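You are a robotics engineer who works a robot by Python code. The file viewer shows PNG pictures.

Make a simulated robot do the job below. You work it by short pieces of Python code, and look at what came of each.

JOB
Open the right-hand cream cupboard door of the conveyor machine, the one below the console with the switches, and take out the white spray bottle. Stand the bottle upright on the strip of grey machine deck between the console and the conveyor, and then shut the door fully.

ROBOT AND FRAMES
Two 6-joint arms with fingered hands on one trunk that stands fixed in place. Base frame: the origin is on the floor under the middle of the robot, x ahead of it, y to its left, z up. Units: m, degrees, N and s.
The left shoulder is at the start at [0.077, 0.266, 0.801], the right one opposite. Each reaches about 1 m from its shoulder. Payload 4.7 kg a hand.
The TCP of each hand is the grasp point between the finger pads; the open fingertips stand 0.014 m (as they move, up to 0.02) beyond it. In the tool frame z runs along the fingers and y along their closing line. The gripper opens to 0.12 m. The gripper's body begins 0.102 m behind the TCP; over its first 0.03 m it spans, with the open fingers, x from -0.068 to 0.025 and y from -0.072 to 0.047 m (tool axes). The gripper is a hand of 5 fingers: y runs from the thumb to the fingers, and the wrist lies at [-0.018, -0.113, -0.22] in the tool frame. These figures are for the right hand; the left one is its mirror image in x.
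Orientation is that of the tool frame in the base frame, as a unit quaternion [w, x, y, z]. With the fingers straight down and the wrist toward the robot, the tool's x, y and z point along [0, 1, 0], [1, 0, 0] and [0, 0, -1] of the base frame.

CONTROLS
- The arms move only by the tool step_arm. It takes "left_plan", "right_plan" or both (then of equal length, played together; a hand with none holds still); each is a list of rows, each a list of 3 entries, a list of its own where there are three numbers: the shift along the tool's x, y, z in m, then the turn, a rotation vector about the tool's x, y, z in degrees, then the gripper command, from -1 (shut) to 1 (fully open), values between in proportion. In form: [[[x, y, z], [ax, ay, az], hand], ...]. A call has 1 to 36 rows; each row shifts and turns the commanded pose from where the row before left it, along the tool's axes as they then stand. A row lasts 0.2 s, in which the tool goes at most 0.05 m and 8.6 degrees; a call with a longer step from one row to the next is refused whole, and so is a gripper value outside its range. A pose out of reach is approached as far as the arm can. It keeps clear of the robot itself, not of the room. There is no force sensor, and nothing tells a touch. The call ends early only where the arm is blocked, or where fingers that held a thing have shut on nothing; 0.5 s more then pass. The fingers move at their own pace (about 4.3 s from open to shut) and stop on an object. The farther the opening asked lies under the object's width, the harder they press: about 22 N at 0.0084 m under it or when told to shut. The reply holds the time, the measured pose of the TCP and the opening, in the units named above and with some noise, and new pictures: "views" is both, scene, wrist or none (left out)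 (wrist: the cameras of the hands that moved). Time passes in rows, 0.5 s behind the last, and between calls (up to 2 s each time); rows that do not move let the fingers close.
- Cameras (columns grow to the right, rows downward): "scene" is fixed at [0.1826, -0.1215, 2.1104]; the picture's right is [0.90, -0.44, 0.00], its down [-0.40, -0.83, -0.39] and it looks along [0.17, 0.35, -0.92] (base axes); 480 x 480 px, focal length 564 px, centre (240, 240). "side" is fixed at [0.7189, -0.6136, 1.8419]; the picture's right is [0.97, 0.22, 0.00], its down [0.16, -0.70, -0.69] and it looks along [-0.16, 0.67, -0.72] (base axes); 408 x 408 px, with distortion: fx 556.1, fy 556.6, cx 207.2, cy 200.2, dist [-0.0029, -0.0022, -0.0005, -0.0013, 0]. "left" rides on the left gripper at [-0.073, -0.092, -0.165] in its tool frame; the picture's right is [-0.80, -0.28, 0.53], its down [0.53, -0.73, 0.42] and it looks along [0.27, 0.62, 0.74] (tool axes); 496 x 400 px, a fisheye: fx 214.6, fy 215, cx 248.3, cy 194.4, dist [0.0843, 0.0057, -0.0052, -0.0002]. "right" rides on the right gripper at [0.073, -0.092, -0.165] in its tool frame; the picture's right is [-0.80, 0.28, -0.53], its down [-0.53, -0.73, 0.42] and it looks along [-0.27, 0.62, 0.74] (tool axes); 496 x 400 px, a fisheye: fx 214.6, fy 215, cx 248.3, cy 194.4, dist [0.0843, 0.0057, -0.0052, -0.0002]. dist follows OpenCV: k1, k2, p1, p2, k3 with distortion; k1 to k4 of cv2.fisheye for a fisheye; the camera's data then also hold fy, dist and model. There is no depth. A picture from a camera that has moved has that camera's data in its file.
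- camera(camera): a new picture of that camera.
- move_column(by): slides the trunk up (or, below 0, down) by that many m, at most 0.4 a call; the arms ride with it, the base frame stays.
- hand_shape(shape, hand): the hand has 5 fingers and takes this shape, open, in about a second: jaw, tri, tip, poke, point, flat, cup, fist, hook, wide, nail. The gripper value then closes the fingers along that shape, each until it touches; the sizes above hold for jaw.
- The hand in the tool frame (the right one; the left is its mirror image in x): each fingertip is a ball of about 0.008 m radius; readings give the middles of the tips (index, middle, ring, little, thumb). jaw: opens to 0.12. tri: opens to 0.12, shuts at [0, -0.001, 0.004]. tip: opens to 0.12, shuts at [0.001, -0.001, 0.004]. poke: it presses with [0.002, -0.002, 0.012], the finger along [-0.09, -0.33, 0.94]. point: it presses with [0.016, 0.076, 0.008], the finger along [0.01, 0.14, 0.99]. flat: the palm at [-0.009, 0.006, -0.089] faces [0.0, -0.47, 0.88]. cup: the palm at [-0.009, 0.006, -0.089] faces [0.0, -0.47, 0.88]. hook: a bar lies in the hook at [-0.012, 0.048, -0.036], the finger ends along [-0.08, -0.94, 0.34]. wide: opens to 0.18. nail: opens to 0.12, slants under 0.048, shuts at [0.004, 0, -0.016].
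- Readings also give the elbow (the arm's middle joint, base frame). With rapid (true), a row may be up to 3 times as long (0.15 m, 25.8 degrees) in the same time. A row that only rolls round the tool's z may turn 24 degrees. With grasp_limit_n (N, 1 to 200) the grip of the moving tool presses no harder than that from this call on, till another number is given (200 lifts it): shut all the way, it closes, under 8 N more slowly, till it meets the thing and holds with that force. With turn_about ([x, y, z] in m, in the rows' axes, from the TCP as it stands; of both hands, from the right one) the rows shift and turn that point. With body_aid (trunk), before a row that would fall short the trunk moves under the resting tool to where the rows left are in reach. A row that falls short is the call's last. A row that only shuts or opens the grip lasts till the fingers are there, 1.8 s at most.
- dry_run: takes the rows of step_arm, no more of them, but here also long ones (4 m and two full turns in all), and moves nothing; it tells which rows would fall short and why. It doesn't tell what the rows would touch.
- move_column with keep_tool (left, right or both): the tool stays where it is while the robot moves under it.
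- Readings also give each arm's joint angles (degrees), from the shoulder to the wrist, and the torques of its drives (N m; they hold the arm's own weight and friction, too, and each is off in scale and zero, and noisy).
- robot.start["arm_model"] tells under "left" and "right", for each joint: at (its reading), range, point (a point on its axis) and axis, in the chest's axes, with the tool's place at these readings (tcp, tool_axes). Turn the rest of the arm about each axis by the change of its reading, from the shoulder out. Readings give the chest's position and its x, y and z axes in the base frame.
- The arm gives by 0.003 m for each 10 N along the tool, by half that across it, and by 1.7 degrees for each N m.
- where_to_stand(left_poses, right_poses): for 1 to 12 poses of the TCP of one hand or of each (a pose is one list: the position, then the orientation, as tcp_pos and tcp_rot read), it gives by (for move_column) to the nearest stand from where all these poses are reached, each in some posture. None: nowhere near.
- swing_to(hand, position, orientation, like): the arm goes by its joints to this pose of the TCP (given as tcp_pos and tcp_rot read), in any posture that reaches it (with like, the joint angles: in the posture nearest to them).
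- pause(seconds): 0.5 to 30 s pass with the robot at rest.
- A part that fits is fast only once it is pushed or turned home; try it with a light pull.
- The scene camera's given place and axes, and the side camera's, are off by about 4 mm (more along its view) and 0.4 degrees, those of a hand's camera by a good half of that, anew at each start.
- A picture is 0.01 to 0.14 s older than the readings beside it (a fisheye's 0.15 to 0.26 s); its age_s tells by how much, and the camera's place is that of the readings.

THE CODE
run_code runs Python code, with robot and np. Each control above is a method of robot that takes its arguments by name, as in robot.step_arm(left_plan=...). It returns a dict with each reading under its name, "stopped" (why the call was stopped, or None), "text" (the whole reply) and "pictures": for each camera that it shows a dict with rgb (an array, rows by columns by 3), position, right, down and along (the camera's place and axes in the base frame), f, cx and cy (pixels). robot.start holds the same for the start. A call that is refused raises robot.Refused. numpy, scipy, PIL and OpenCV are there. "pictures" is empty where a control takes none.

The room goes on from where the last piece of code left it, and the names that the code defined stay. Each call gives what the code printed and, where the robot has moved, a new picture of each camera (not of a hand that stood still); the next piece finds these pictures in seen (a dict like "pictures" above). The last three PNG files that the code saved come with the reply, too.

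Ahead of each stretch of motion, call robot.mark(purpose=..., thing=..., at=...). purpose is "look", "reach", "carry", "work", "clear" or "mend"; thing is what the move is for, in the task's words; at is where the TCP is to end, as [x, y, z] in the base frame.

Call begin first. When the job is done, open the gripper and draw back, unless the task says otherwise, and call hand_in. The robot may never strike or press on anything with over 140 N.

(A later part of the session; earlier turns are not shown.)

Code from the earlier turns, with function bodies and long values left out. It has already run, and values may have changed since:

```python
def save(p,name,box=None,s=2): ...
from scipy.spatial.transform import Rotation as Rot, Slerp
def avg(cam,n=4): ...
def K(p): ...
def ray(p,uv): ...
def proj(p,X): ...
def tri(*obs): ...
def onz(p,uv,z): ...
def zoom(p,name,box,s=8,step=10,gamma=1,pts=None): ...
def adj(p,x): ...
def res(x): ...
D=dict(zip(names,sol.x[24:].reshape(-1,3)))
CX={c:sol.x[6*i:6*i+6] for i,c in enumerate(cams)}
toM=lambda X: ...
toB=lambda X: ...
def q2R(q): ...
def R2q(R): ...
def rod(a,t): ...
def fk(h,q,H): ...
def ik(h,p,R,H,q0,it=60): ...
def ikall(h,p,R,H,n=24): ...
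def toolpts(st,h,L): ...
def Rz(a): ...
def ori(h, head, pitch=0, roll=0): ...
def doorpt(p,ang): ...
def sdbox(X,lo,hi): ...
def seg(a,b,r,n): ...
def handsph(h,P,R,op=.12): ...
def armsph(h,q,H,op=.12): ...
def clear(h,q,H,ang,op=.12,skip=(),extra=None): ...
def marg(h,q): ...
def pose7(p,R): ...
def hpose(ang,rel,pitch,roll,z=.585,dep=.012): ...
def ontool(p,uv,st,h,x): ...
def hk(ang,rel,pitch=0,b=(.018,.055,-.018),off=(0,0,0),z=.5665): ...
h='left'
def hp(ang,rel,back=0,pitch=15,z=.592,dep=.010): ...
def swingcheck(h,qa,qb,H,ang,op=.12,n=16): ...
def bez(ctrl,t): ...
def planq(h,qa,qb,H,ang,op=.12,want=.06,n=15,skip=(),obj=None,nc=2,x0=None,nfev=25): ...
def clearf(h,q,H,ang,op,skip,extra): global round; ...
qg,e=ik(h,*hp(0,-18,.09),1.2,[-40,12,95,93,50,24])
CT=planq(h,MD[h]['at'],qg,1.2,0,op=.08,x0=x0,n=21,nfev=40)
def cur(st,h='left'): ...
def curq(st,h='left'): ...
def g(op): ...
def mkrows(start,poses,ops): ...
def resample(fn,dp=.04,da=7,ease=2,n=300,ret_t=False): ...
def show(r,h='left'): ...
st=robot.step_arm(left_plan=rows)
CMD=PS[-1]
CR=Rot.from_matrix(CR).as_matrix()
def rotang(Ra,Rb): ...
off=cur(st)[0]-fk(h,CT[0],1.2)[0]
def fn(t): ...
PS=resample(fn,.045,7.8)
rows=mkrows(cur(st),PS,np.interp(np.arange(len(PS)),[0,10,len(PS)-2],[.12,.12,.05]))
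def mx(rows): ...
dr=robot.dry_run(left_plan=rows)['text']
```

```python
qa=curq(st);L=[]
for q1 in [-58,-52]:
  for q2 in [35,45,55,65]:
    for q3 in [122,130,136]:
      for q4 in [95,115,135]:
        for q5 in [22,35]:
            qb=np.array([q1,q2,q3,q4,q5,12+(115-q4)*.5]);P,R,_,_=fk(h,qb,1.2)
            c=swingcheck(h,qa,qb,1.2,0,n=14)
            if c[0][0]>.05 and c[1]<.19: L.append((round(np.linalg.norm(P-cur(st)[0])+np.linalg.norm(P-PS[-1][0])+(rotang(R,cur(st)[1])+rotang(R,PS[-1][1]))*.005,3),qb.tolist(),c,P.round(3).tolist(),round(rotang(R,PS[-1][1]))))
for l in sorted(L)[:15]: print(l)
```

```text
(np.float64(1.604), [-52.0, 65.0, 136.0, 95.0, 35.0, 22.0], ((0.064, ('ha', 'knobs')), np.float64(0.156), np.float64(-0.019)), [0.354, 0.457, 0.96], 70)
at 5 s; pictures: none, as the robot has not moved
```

```python
L=[]
for q1 in [-58,-54,-48]:
  for q2 in [50,58,66,74]:
    for q3 in [130,134,138]:
      for q4 in [75,90,105]:
        for q5 in [25,35,45]:
            qb=np.array([q1,q2,q3,q4,q5,12+(115-q4)*.6]);P,R,_,_=fk(h,qb,1.2)
            c=swingcheck(h,qa,qb,1.2,0,n=12)
            if c[0][0]>.06 and c[1]<.18: L.append((round(np.linalg.norm(P-cur(st)[0])+np.linalg.norm(P-PS[-1][0])+(rotang(R,cur(st)[1])+rotang(R,PS[-1][1]))*.005,3),qb.tolist(),c,P.round(3).tolist(),round(rotang(R,PS[-1][1]))))
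for l in sorted(L)[:25]: print(l)
```

```text
(np.float64(1.534), [-54.0, 74.0, 130.0, 105.0, 45.0, 18.0], ((0.063, ('ha', 'knobs')), np.float64(0.163), np.float64(-0.003)), [0.369, 0.542, 0.942], 63)
(np.float64(1.553), [-54.0, 74.0, 134.0, 105.0, 45.0, 18.0], ((0.074, ('ha', 'knobs')), np.float64(0.158), np.float64(-0.007)), [0.369, 0.511, 0.961], 64)
(np.float64(1.557), [-58.0, 74.0, 130.0, 90.0, 45.0, 27.0], ((0.062, ('ha', 'knobs')), np.float64(0.177), np.float64(-0.017)), [0.343, 0.513, 0.949], 70)
(np.float64(1.557), [-48.0, 66.0, 130.0, 105.0, 45.0, 18.0], ((0.076, ('ha', 'knobs')), np.float64(0.163), np.float64(-0.001)), [0.385, 0.544, 0.959], 57)
(np.float64(1.56), [-58.0, 74.0, 138.0, 105.0, 45.0, 18.0], ((0.067, ('ha', 'knobs')), np.float64(0.162), np.float64(-0.015)), [0.346, 0.486, 0.962], 65)
(np.float64(1.563), [-48.0, 74.0, 130.0, 105.0, 45.0, 18.0], ((0.097, ('ha', 'knobs')), np.float64(0.15), np.float64(-0.002)), [0.404, 0.532, 0.973], 65)
(np.float64(1.57), [-54.0, 66.0, 138.0, 105.0, 45.0, 18.0], ((0.076, ('ha', 'knobs')), np.float64(0.166), np.float64(-0.014)), [0.351, 0.495, 0.973], 59)
(np.float64(1.57), [-48.0, 74.0, 130.0, 105.0, 35.0, 18.0], ((0.061, ('ha', 'knobs')), np.float64(0.136), np.float64(-0.0)), [0.399, 0.502, 0.943], 71)
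(np.float64(1.574), [-48.0, 58.0, 134.0, 105.0, 45.0, 18.0], ((0.072, ('ha', 'knobs')), np.float64(0.171), np.float64(-0.004)), [0.366, 0.524, 0.966], 53)
(np.float64(1.576), [-54.0, 74.0, 130.0, 90.0, 45.0, 27.0], ((0.084, ('ha', 'knobs')), np.float64(0.169), np.float64(-0.015)), [0.366, 0.507, 0.968], 71)
(np.float64(1.576), [-48.0, 66.0, 134.0, 105.0, 45.0, 18.0], ((0.091, ('ha', 'knobs')), np.float64(0.159), np.float64(-0.005)), [0.384, 0.514, 0.98], 59)
(np.float64(1.577), [-54.0, 74.0, 138.0, 105.0, 45.0, 18.0], ((0.089, ('ha', 'knobs')), np.float64(0.154), np.float64(-0.014)), [0.367, 0.481, 0.981], 66)
(np.float64(1.582), [-58.0, 74.0, 134.0, 90.0, 45.0, 27.0], ((0.072, ('ha', 'knobs')), np.float64(0.175), np.float64(-0.025)), [0.343, 0.483, 0.97], 71)
(np.float64(1.582), [-48.0, 74.0, 134.0, 105.0, 45.0, 18.0], ((0.109, ('ha', 'knobs')), np.float64(0.146), np.float64(-0.006)), [0.401, 0.501, 0.992], 66)
(np.float64(1.59), [-48.0, 66.0, 134.0, 105.0, 35.0, 18.0], ((0.063, ('ha', 'knobs')), np.float64(0.141), np.float64(-0.004)), [0.382, 0.48, 0.954], 66)
(np.float64(1.592), [-54.0, 66.0, 134.0, 90.0, 45.0, 27.0], ((0.08, ('ha', 'knobs')), np.float64(0.178), np.float64(-0.025)), [0.347, 0.491, 0.981], 66)
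(np.float64(1.595), [-48.0, 74.0, 134.0, 105.0, 35.0, 18.0], ((0.078, ('ha', 'knobs')), np.float64(0.133), np.float64(-0.005)), [0.395, 0.47, 0.963], 73)
(np.float64(1.598), [-54.0, 74.0, 138.0, 105.0, 35.0, 18.0], ((0.064, ('ha', 'knobs')), np.float64(0.143), np.float64(-0.011)), [0.358, 0.448, 0.954], 73)
(np.float64(1.598), [-48.0, 58.0, 138.0, 105.0, 45.0, 18.0], ((0.092, ('ha', 'knobs')), np.float64(0.168), np.float64(-0.01)), [0.365, 0.498, 0.991], 55)
(np.float64(1.598), [-48.0, 66.0, 130.0, 90.0, 35.0, 27.0], ((0.066, ('ha', 'knobs')), np.float64(0.154), np.float64(-0.009)), [0.379, 0.484, 0.954], 71)
(np.float64(1.599), [-48.0, 66.0, 130.0, 90.0, 45.0, 27.0], ((0.102, ('ha', 'knobs')), np.float64(0.169), np.float64(-0.014)), [0.38, 0.51, 0.988], 66)
(np.float64(1.6), [-48.0, 66.0, 138.0, 105.0, 45.0, 18.0], ((0.108, ('ha', 'knobs')), np.float64(0.155), np.float64(-0.013)), [0.381, 0.486, 1.003], 61)
(np.float64(1.601), [-54.0, 74.0, 134.0, 90.0, 45.0, 27.0], ((0.095, ('ha', 'knobs')), np.float64(0.168), np.float64(-0.024)), [0.363, 0.477, 0.989], 73)
(np.float64(1.605), [-48.0, 74.0, 130.0, 90.0, 35.0, 27.0], ((0.083, ('ha', 'knobs')), np.float64(0.147), np.float64(-0.009)), [0.393, 0.474, 0.963], 78)
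(np.float64(1.606), [-54.0, 74.0, 134.0, 90.0, 35.0, 27.0], ((0.062, ('ha', 'knobs')), np.float64(0.158), np.float64(-0.018)), [0.356, 0.453, 0.954], 78)
at 5 s; pictures: none, as the robot has not moved
```

```python
qb=np.array([-50,58,134,105,45,18.]);print(swingcheck(h,qa,qb,1.2,0,n=30))
CT2=planq(h,qb,qg,1.2,0,op=.1,x0=np.array([-12,0,10,0,0,0,-15,0,8,0,0,0.]),n=13,want=.055)
cl=[clear(h,q,1.2,0,.1)[0] for q in bez(CT2,np.linspace(0,1,21))];print(min(cl),min(marg(h,q) for q in bez(CT2,np.linspace(0,1,21))))
assert min(cl)[0]>.04
def like(q): return [float(q[0]),float(q[1]),0.]+[float(x) for x in q[2:]]
P,R,_,_=fk(h,qb,1.2)
st=robot.swing_to(hand='left',position=[float(x) for x in P+off],orientation=R2q(R),like=like(qb));show(st)
assert np.abs(curq(st)-qb).max()<8
def fn(t):
    P,R,_,_=fk(h,bez(CT2,[t])[0],1.2);return P+off*(1-t),R
PS=resample(fn,.04,7.5,ease=(1,2))
rows=mkrows(cur(st),PS,np.interp(np.arange(len(PS)),[-1,len(PS)-3],[.12,.05]))
print(mx(rows));dr=robot.dry_run(left_plan=rows)['text'];print(dr)
assert dr.startswith('every row')
st=robot.step_arm(left_plan=rows);show(st);CMD=PS[-1]
print(CMD[0],rotang(CMD[1],cur(st)[1]),fk(h,curq(st),st['chest position'][2])[0])
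L2=avg('left');st2=st
zoom(L2,'a.png',(140,60,400,320),4,step=20,pts=np.array([D[k] for k in ['topfoot','botfoot','topcorner','botcorner','gaptop']]))
```

```text
((0.061, ('ha', 'knobs')), np.float64(0.176), np.float64(-0.004))
(0.048, ('ha', 'lhandle')) 10.0
stopped None t 11.2
_tcp_pos [0.3577, 0.5298, 0.9541]
_tcp_rot [0.668, 0.215, 0.712, -0.036]
_opening 0.1197
_fingertips [[-0.0072, 0.0681, 0.0042], [0.0129, 0.0676, 0.0054], [0.0326, 0.0691, -0.0003], [0.0511, 0.0671, -0.0216], [-0.0004, -0.0695, 0.0025]]
_joint angles [-50.0, 58.3, 0.0, 133.7, 104.6, 45.0, 18.6]
_joint torques [-6.62, 13.37, -0.52, 8.64, -1.21, 1.2, -0.12]
chest [0.0033, 0.0034, 1.1988]
(12, np.float64(0.03638760885457778), np.float64(5.3114048542474075))
every row is in reach
left fingertips at the last pose, as now bent (base frame): [[0.187, 0.65, 0.62], [0.183, 0.648, 0.601], [0.174, 0.644, 0.583], [0.152, 0.631, 0.571], [0.247, 0.527, 0.614]]
stopped None t 14.1
_tcp_pos [0.2109, 0.5867, 0.6166]
_tcp_rot [0.593, -0.187, 0.77, 0.141]
_opening 0.0486
_fingertips [[-0.0077, 0.0328, 0.0054], [0.013, 0.0337, 0.0055], [0.0319, 0.0352, 0.0003], [0.0516, 0.0375, -0.0147], [0.0003, -0.0349, 0.0041]]
_joint angles [-38.7, 10.7, 0.0, 94.9, 94.4, 52.8, 22.5]
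_joint torques [-7.41, 6.48, -0.44, 8.91, -1.3, 1.1, -0.04]
chest [0.0031, 0.0028, 1.2004]
[0.2119 0.5882 0.6153] 0.31636176165712754 [0.21   0.5857 0.6175]
at 14 s; pictures: scene, left, side, a.png
```

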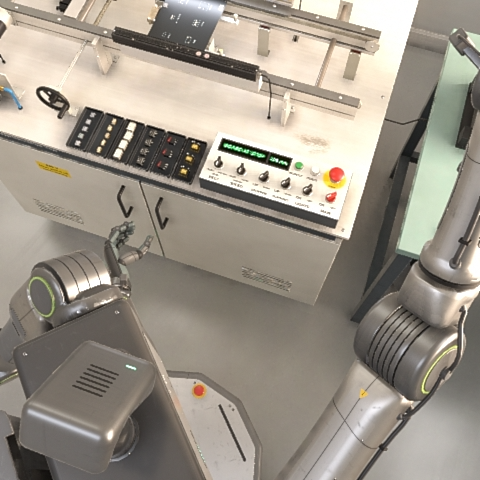

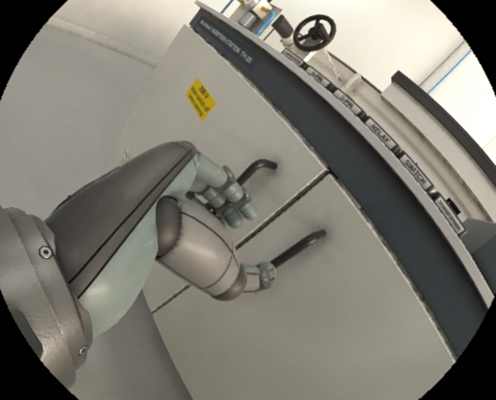

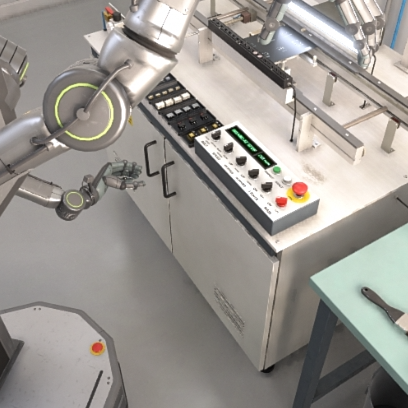

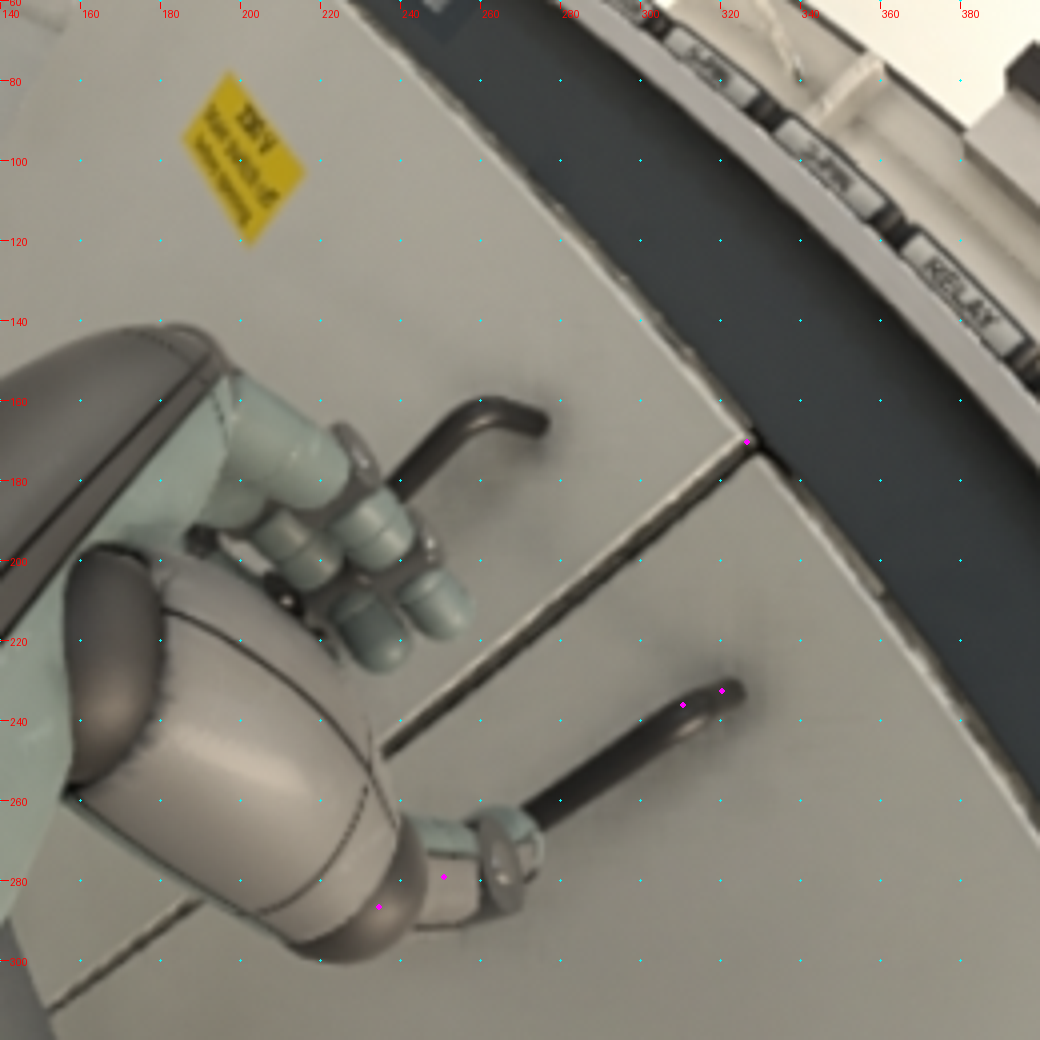

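```python
def lerp(a,b):
    s=Slerp([0,1],Rot.from_matrix([a[1],b[1]]));return lambda t:(a[0]+(b[0]-a[0])*t,s(np.clip(t,0,1)).as_matrix())
def hpose(ang,rel,pitch,roll,z=.585,dep=.012):
    a=np.radians(45+ang+rel)
    return doorpt([-.5275,-.0405,z],ang)+dep*np.array([np.cos(a),np.sin(a),0]),ori('left',45+ang+rel,pitch,roll)
def go(PS,ops,start=None,check=True,**kw):
    global st,CMD
    rows=mkrows(start or CMD,PS,ops);print(mx(rows))
    if check:
        dr=robot.dry_run(left_plan=rows)['text']
        assert dr.startswith('every row'),dr
    st=robot.step_arm(left_plan=rows,**kw);CMD=PS[-1];show(st)
    print('err',cur(st)[0]-CMD[0],rotang(CMD[1],cur(st)[1]))
PS=resample(lerp(cur(st),hp(0,-18)),.022,7,ease=(1,2));n=len(PS)
go(PS+[PS[-1]]*2,list(np.linspace(.048,.036,n))+[0,0],start=cur(st))
L3=avg('left');zoom(L3,'a.png',(170,140,370,340),5,step=20)
```

```text
(8, np.float64(0.020385810427094985), np.float64(0.06995654803271975))
stopped None t 18.4
_tcp_pos [0.2927, 0.6261, 0.5899]
_tcp_rot [0.59, -0.183, 0.773, 0.144]
_opening 0.0
_fingertips [[-0.0072, 0.0049, 0.0048], [0.0116, 0.0056, 0.0031], [0.0334, 0.0125, 0.0002], [0.0505, 0.0047, -0.0153], [0.0, -0.0055, 0.0022]]
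_joint angles [-27.7, 15.1, 0.0, 85.8, 99.9, 53.9, 19.9]
_joint torques [-5.69, 8.94, -0.63, 7.93, -1.15, 1.96, 0.14]
chest [0.0033, 0.0031, 1.2001]
err [ 0.0029 -0.0005 -0.0021] 0.4385008991476511
at 18 s; pictures: scene, left, side, a.png
```

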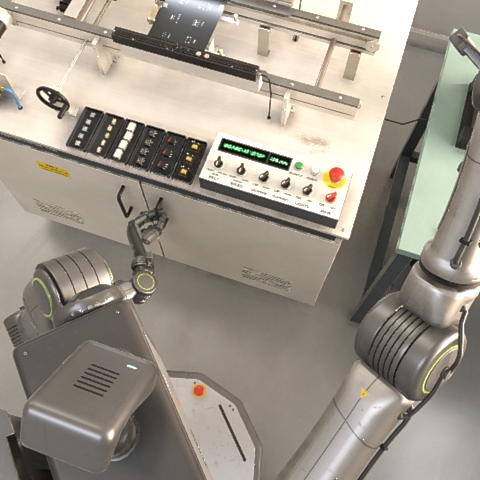

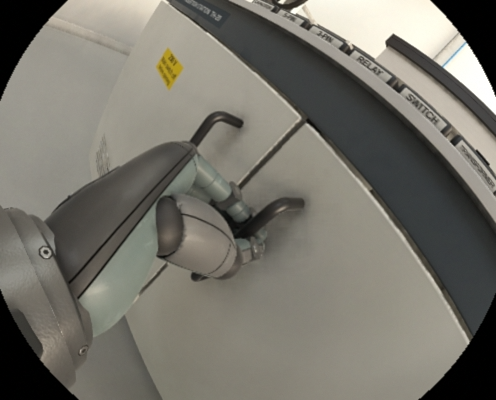

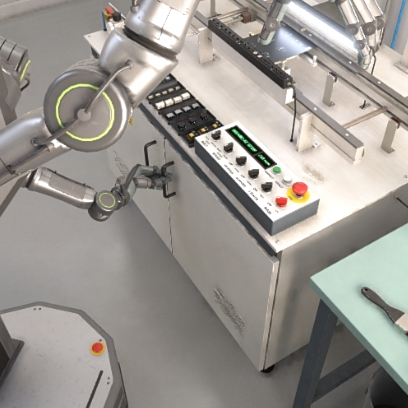

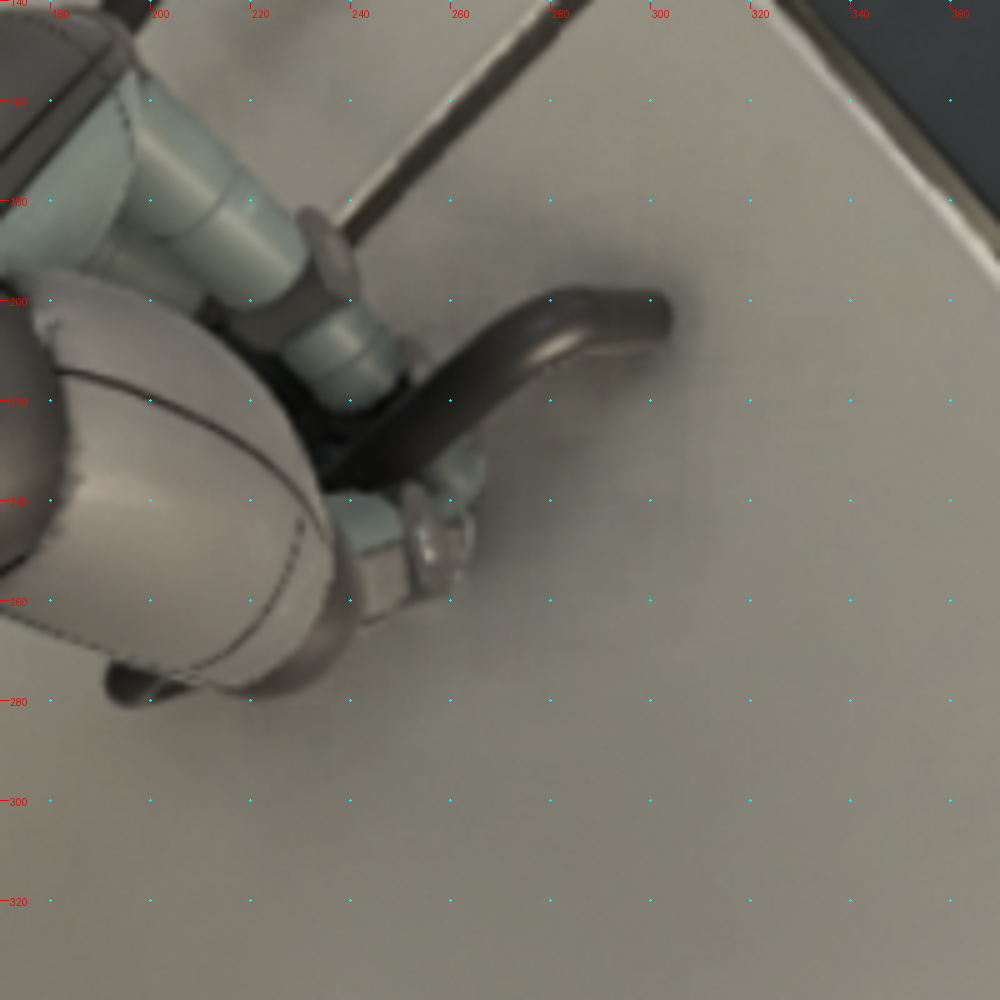

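```python
HINGE=np.array([-.003,.004,0])
relof=lambda a:np.interp(a,[0,2,24,28],[-18,-19,-60,-64])
robot.mark(purpose='work',thing='right-hand cupboard door',at=[float(x) for x in hp(24,-60)[0]])
angs=np.cumsum([.3,.5,.7,1,1.3]+[1.6]*11+[1.3,.9,.4]);print(angs[-1])
go([hp(a,relof(a)) for a in angs],0)
B={c:adj(avg(c),CX[c]) for c in ['scene','side']};L4=avg('left')
zoom(B['scene'],'a.png',(100,160,360,340),5,gamma=.7);zoom(B['side'],'b.png',(90,110,300,390),4,gamma=.7);zoom(L4,'c.png',(0,0,496,400),2.5,step=20,gamma=.7)
```

```text
24.0
(19, np.float64(0.01490526680288468), np.float64(1.3818181818181905))
stopped None t 22.8
_tcp_pos [0.191, 0.4294, 0.5897]
_tcp_rot [0.602, -0.061, 0.795, 0.049]
_opening 0.0
_fingertips [[-0.0083, 0.0046, 0.0045], [0.0121, 0.0025, 0.004], [0.0323, 0.0106, -0.0007], [0.0499, 0.0039, -0.0155], [0.0, -0.0056, 0.0016]]
_joint angles [-46.4, -2.5, 0.0, 91.1, 53.7, 40.1, 45.5]
_joint torques [-13.3, 2.87, -0.65, 8.17, -0.45, 1.93, 0.09]
chest [0.0028, 0.0018, 1.1977]
err [ 0.0033 -0.0011 -0.0023] 0.7566788503727331
at 23 s; pictures: scene, left, side, a.png, b.png, c.png
```

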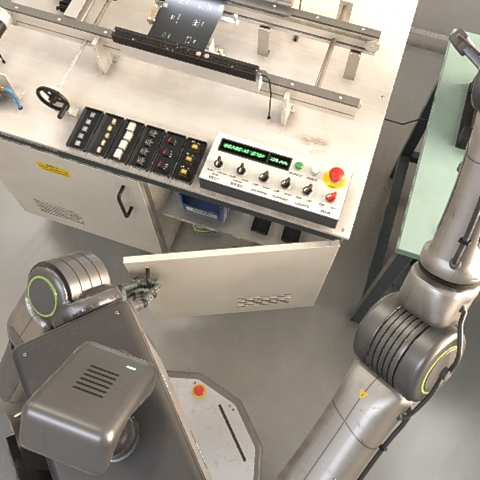

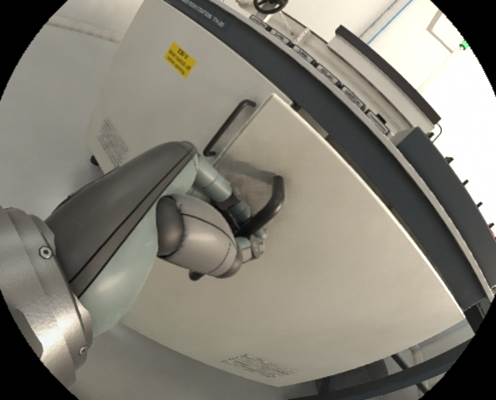

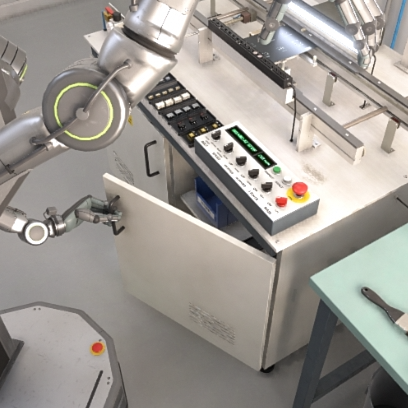

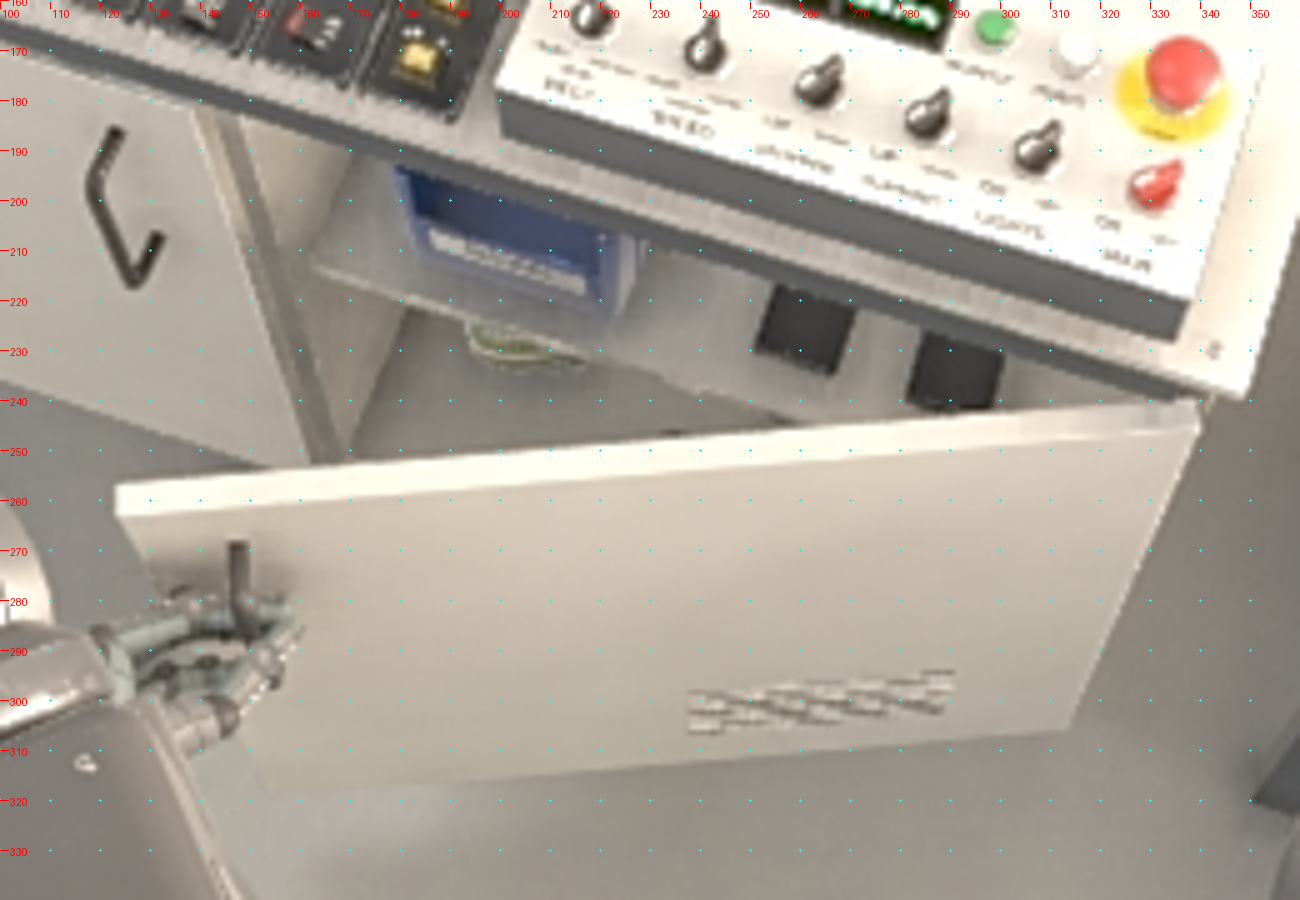

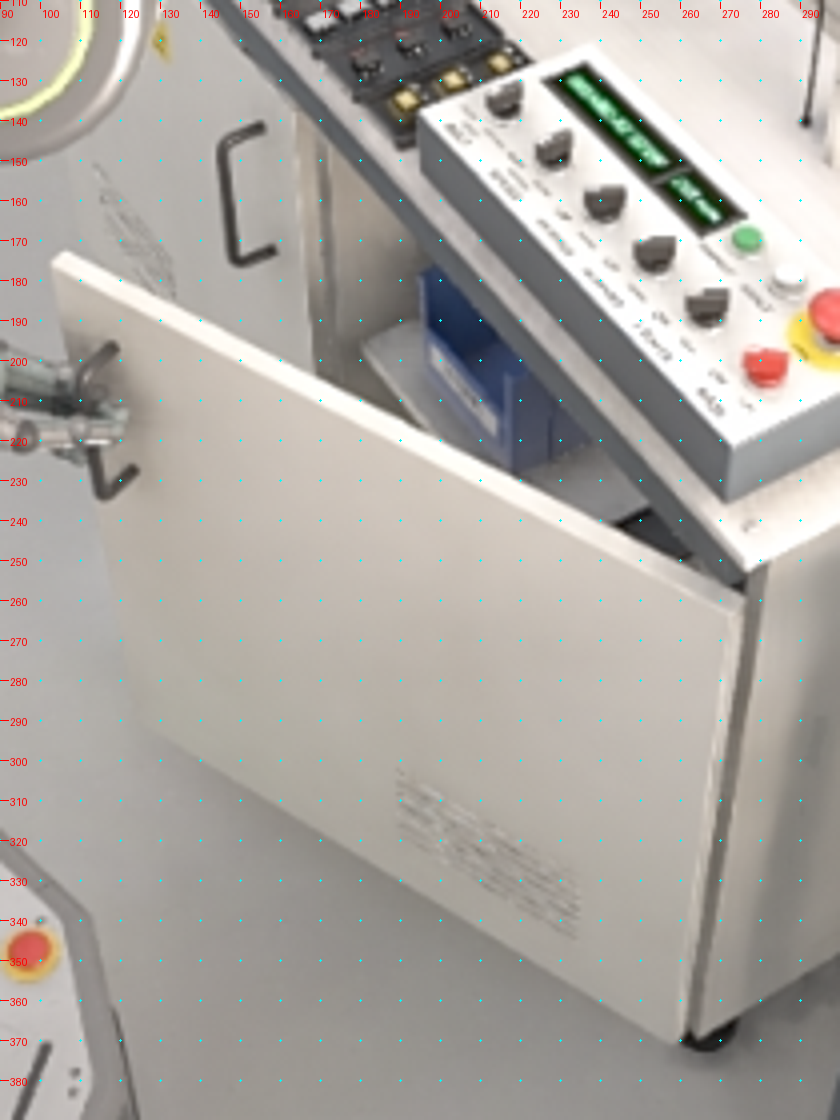

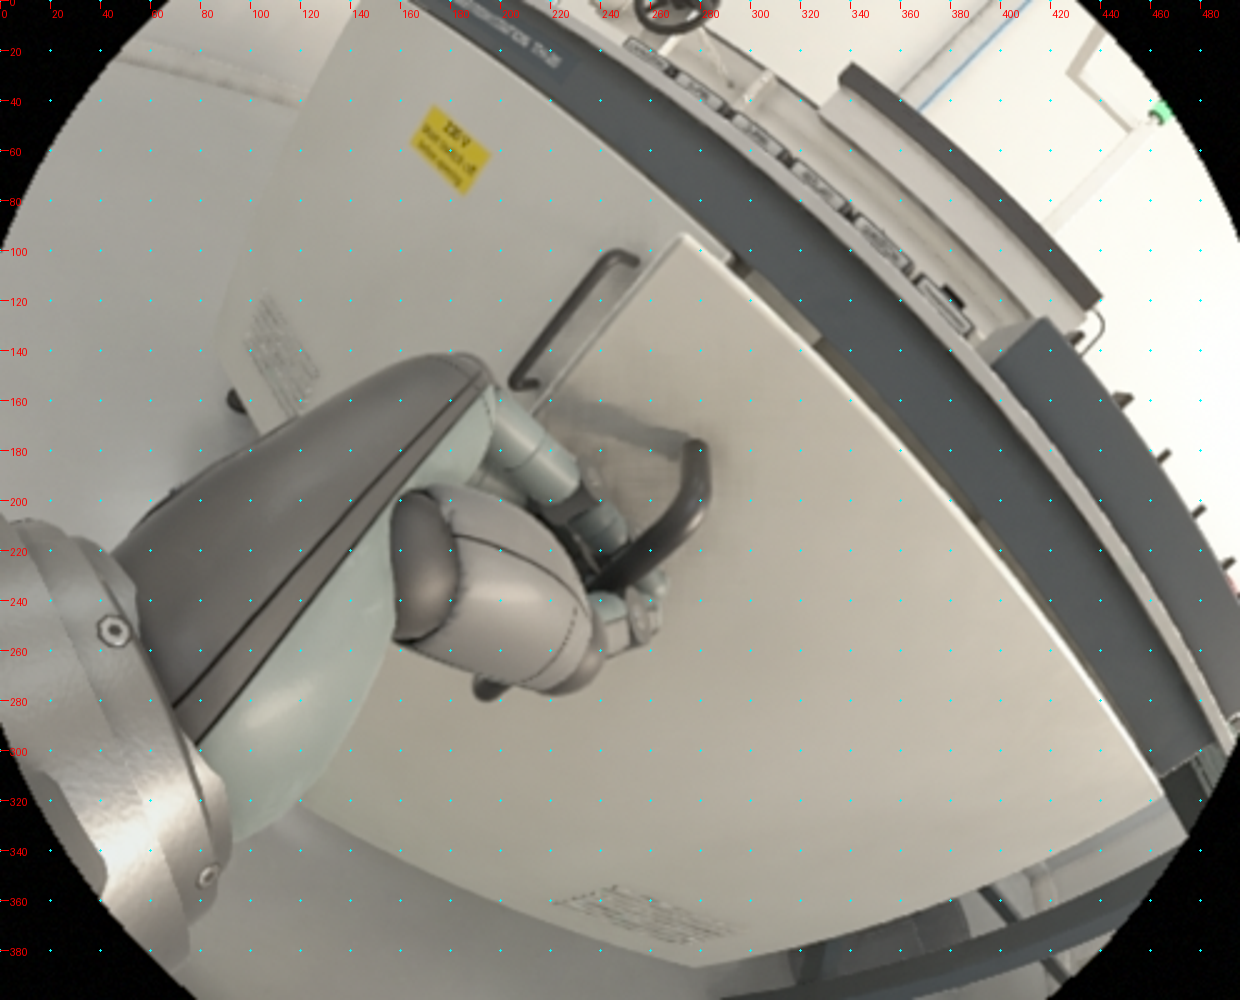

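```python
zoom(B['scene'],'a.png',(150,180,310,265),8,gamma=.6);zoom(B['side'],'b.png',(160,150,280,265),9,gamma=.6)
for n,a,b in [('shelfFL',(162.3,213),(180.5,195.5)),('binFRb',(223,223.5),(218.5,229)),('doorTLout',(123,263),(102.8,175.8)),('doorTLin',(123,257),(106.5,172.5)),('foot',(147.6,268.5),(119,196.3))]:
    X,e=tri((B['scene'],a),(B['side'],b));print(n,toM(X),e)
for uv in [(169,251),(181,222),(200,232),(235,246),(255,244)]: print(uv,toM(onz(B['scene'],uv,.12)))
```

```text
shelfFL [-0.5708  0.0402  0.4252] [0.0006 0.0006]
binFRb [-0.3688  0.0709  0.4221] [0.0008 0.0008]
doorTLout [-0.5367 -0.2371  0.6895] [0.0011 0.0011]
doorTLin [-0.5434 -0.2217  0.6901] [0.0009 0.0009]
foot [-0.4829 -0.2158  0.6371] [0.0006 0.0006]
(169, 251) [-0.5775  0.0217  0.12  ]
(181, 222) [-0.5782  0.1492  0.12  ]
(200, 232) [-0.4937  0.1335  0.12  ]
(235, 246) [-0.3473  0.1223  0.12  ]
(255, 244) [-0.2778  0.1549  0.12  ]
at 23 s; pictures: a.png, b.png
```

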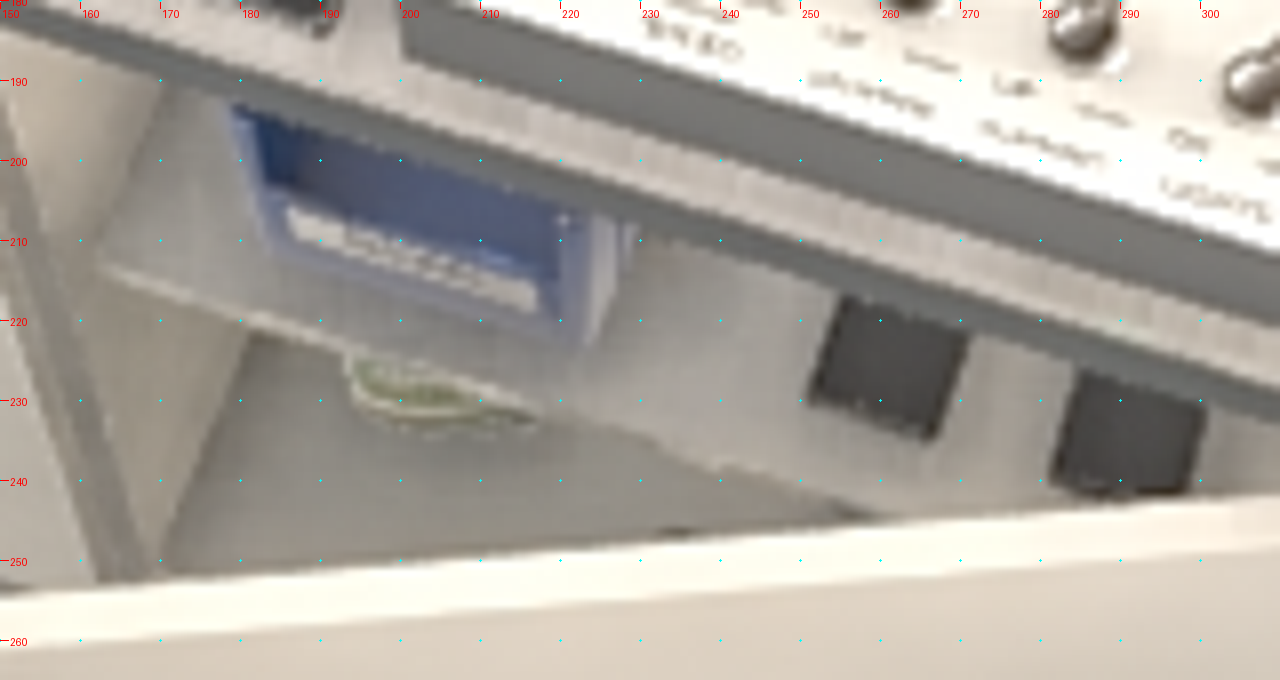

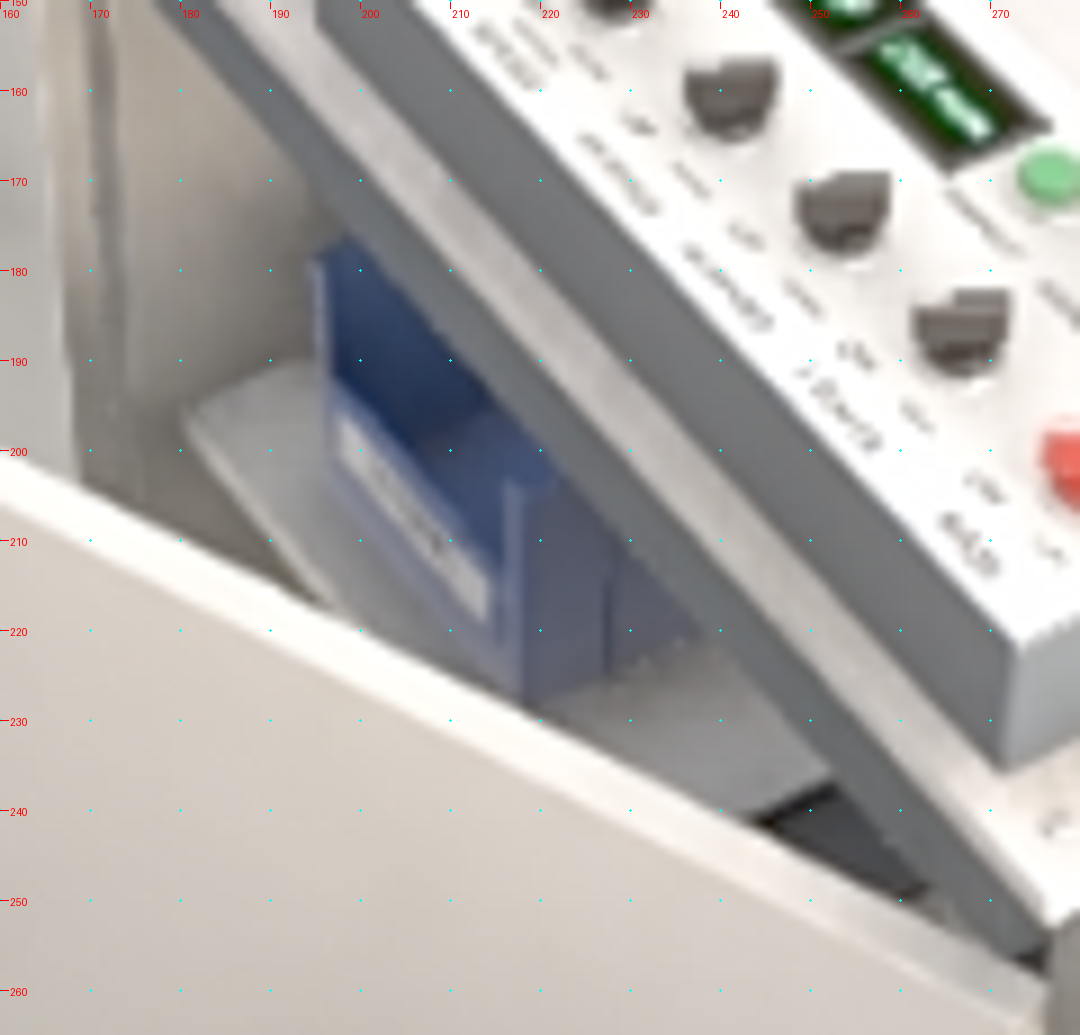

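```python
relof=lambda a:np.interp(a,[0,2,24,27.5],[-18,-19,-60,-66])
PS=[hp(a,relof(a)) for a in [24.5,25.4,26.3,27.1,27.5]]
p,R=PS[-1]
test=PS+[(p-R[:,2]*.04-R[:,1]*.007,R),(p-R[:,2]*.08-R[:,1]*.007,Rz(-5)@R)]
print(robot.dry_run(left_plan=mkrows(CMD,test,0))['text'])
robot.mark(purpose='work',thing='right-hand cupboard door',at=[float(x) for x in p])
go(PS,0)
B={c:adj(avg(c,8),CX[c]) for c in ['scene','side']}
def stretch(p,lo,hi):
    q=dict(p);q['rgb']=np.clip((p['rgb']-lo)/(hi-lo),0,1)*255;return q
zoom(stretch(B['scene'],30,160),'a.png',(150,190,310,275),8)
```

```text
left hand would fall short: row 6 (row 6: the arm would meet the robot's body; short by 0.01 m and 0.0 degrees; another posture of the arm reaches the last pose; with body_aid the robot looks for a place from which the rows are in reach)
left fingertips at the last pose, as now bent (base frame): [[0.112, 0.388, 0.617], [0.106, 0.386, 0.597], [0.097, 0.394, 0.579], [0.079, 0.386, 0.566], [0.109, 0.378, 0.61]]
(5, np.float64(0.008372534603299753), np.float64(0.6428571428571535))
stopped None t 24.4
_tcp_pos [0.1834, 0.3986, 0.5896]
_tcp_rot [0.604, -0.045, 0.795, 0.037]
_opening 0.0
_fingertips [[-0.0071, 0.0043, 0.0043], [0.0121, 0.0025, 0.004], [0.0329, 0.0109, -0.001], [0.0497, 0.005, -0.015], [0.0003, -0.0046, 0.002]]
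_joint angles [-48.1, -5.3, 0.0, 90.6, 45.3, 39.9, 50.7]
_joint torques [-12.36, 1.74, -1.08, 9.15, -0.59, 1.96, 0.33]
chest [0.0026, 0.0018, 1.1977]
err [ 0.0036 -0.0003 -0.0024] 0.6173017523974306
at 24 s; pictures: scene, left, side, a.png
```

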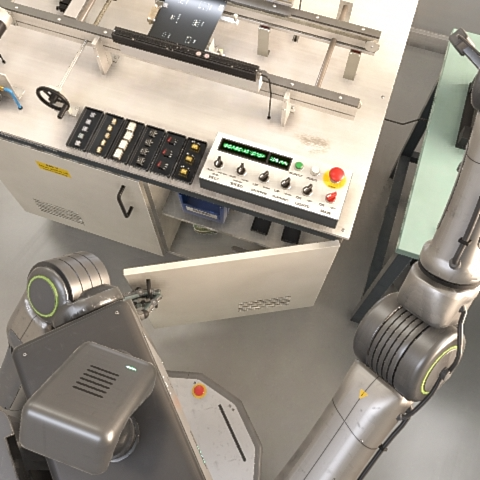

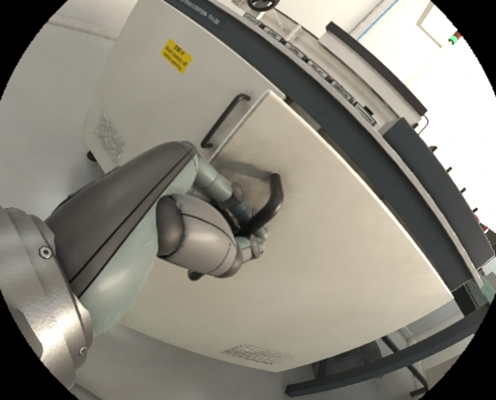

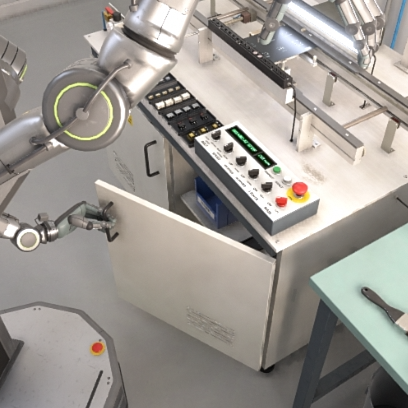

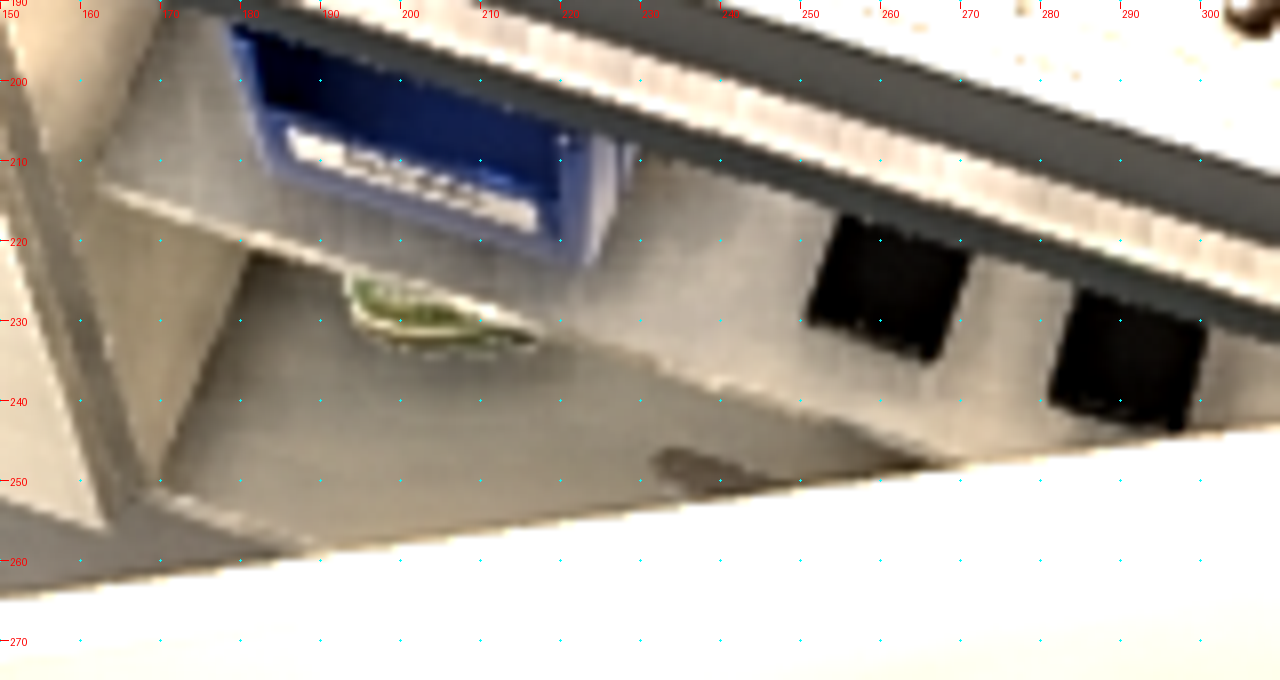

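```python
L5=avg('left')
pts=np.array([doorpt(x,27.5) for x in [[-.5275,0,.637],[-.5275,-.0405,.637],[-.5275,-.0405,.61],[-.5275,-.0405,.496],[-.587,0,.691],[-.587,0.018,.691],[-.587,0,.6]]])
zoom(L5,'a.png',(170,70,330,300),5,pts=pts);zoom(B['scene'],'b.png',(110,255,190,335),10,pts=pts);zoom(B['side'],'c.png',(55,170,135,250),10,pts=pts)
```

```text
at 24 s; pictures: a.png, b.png, c.png
```

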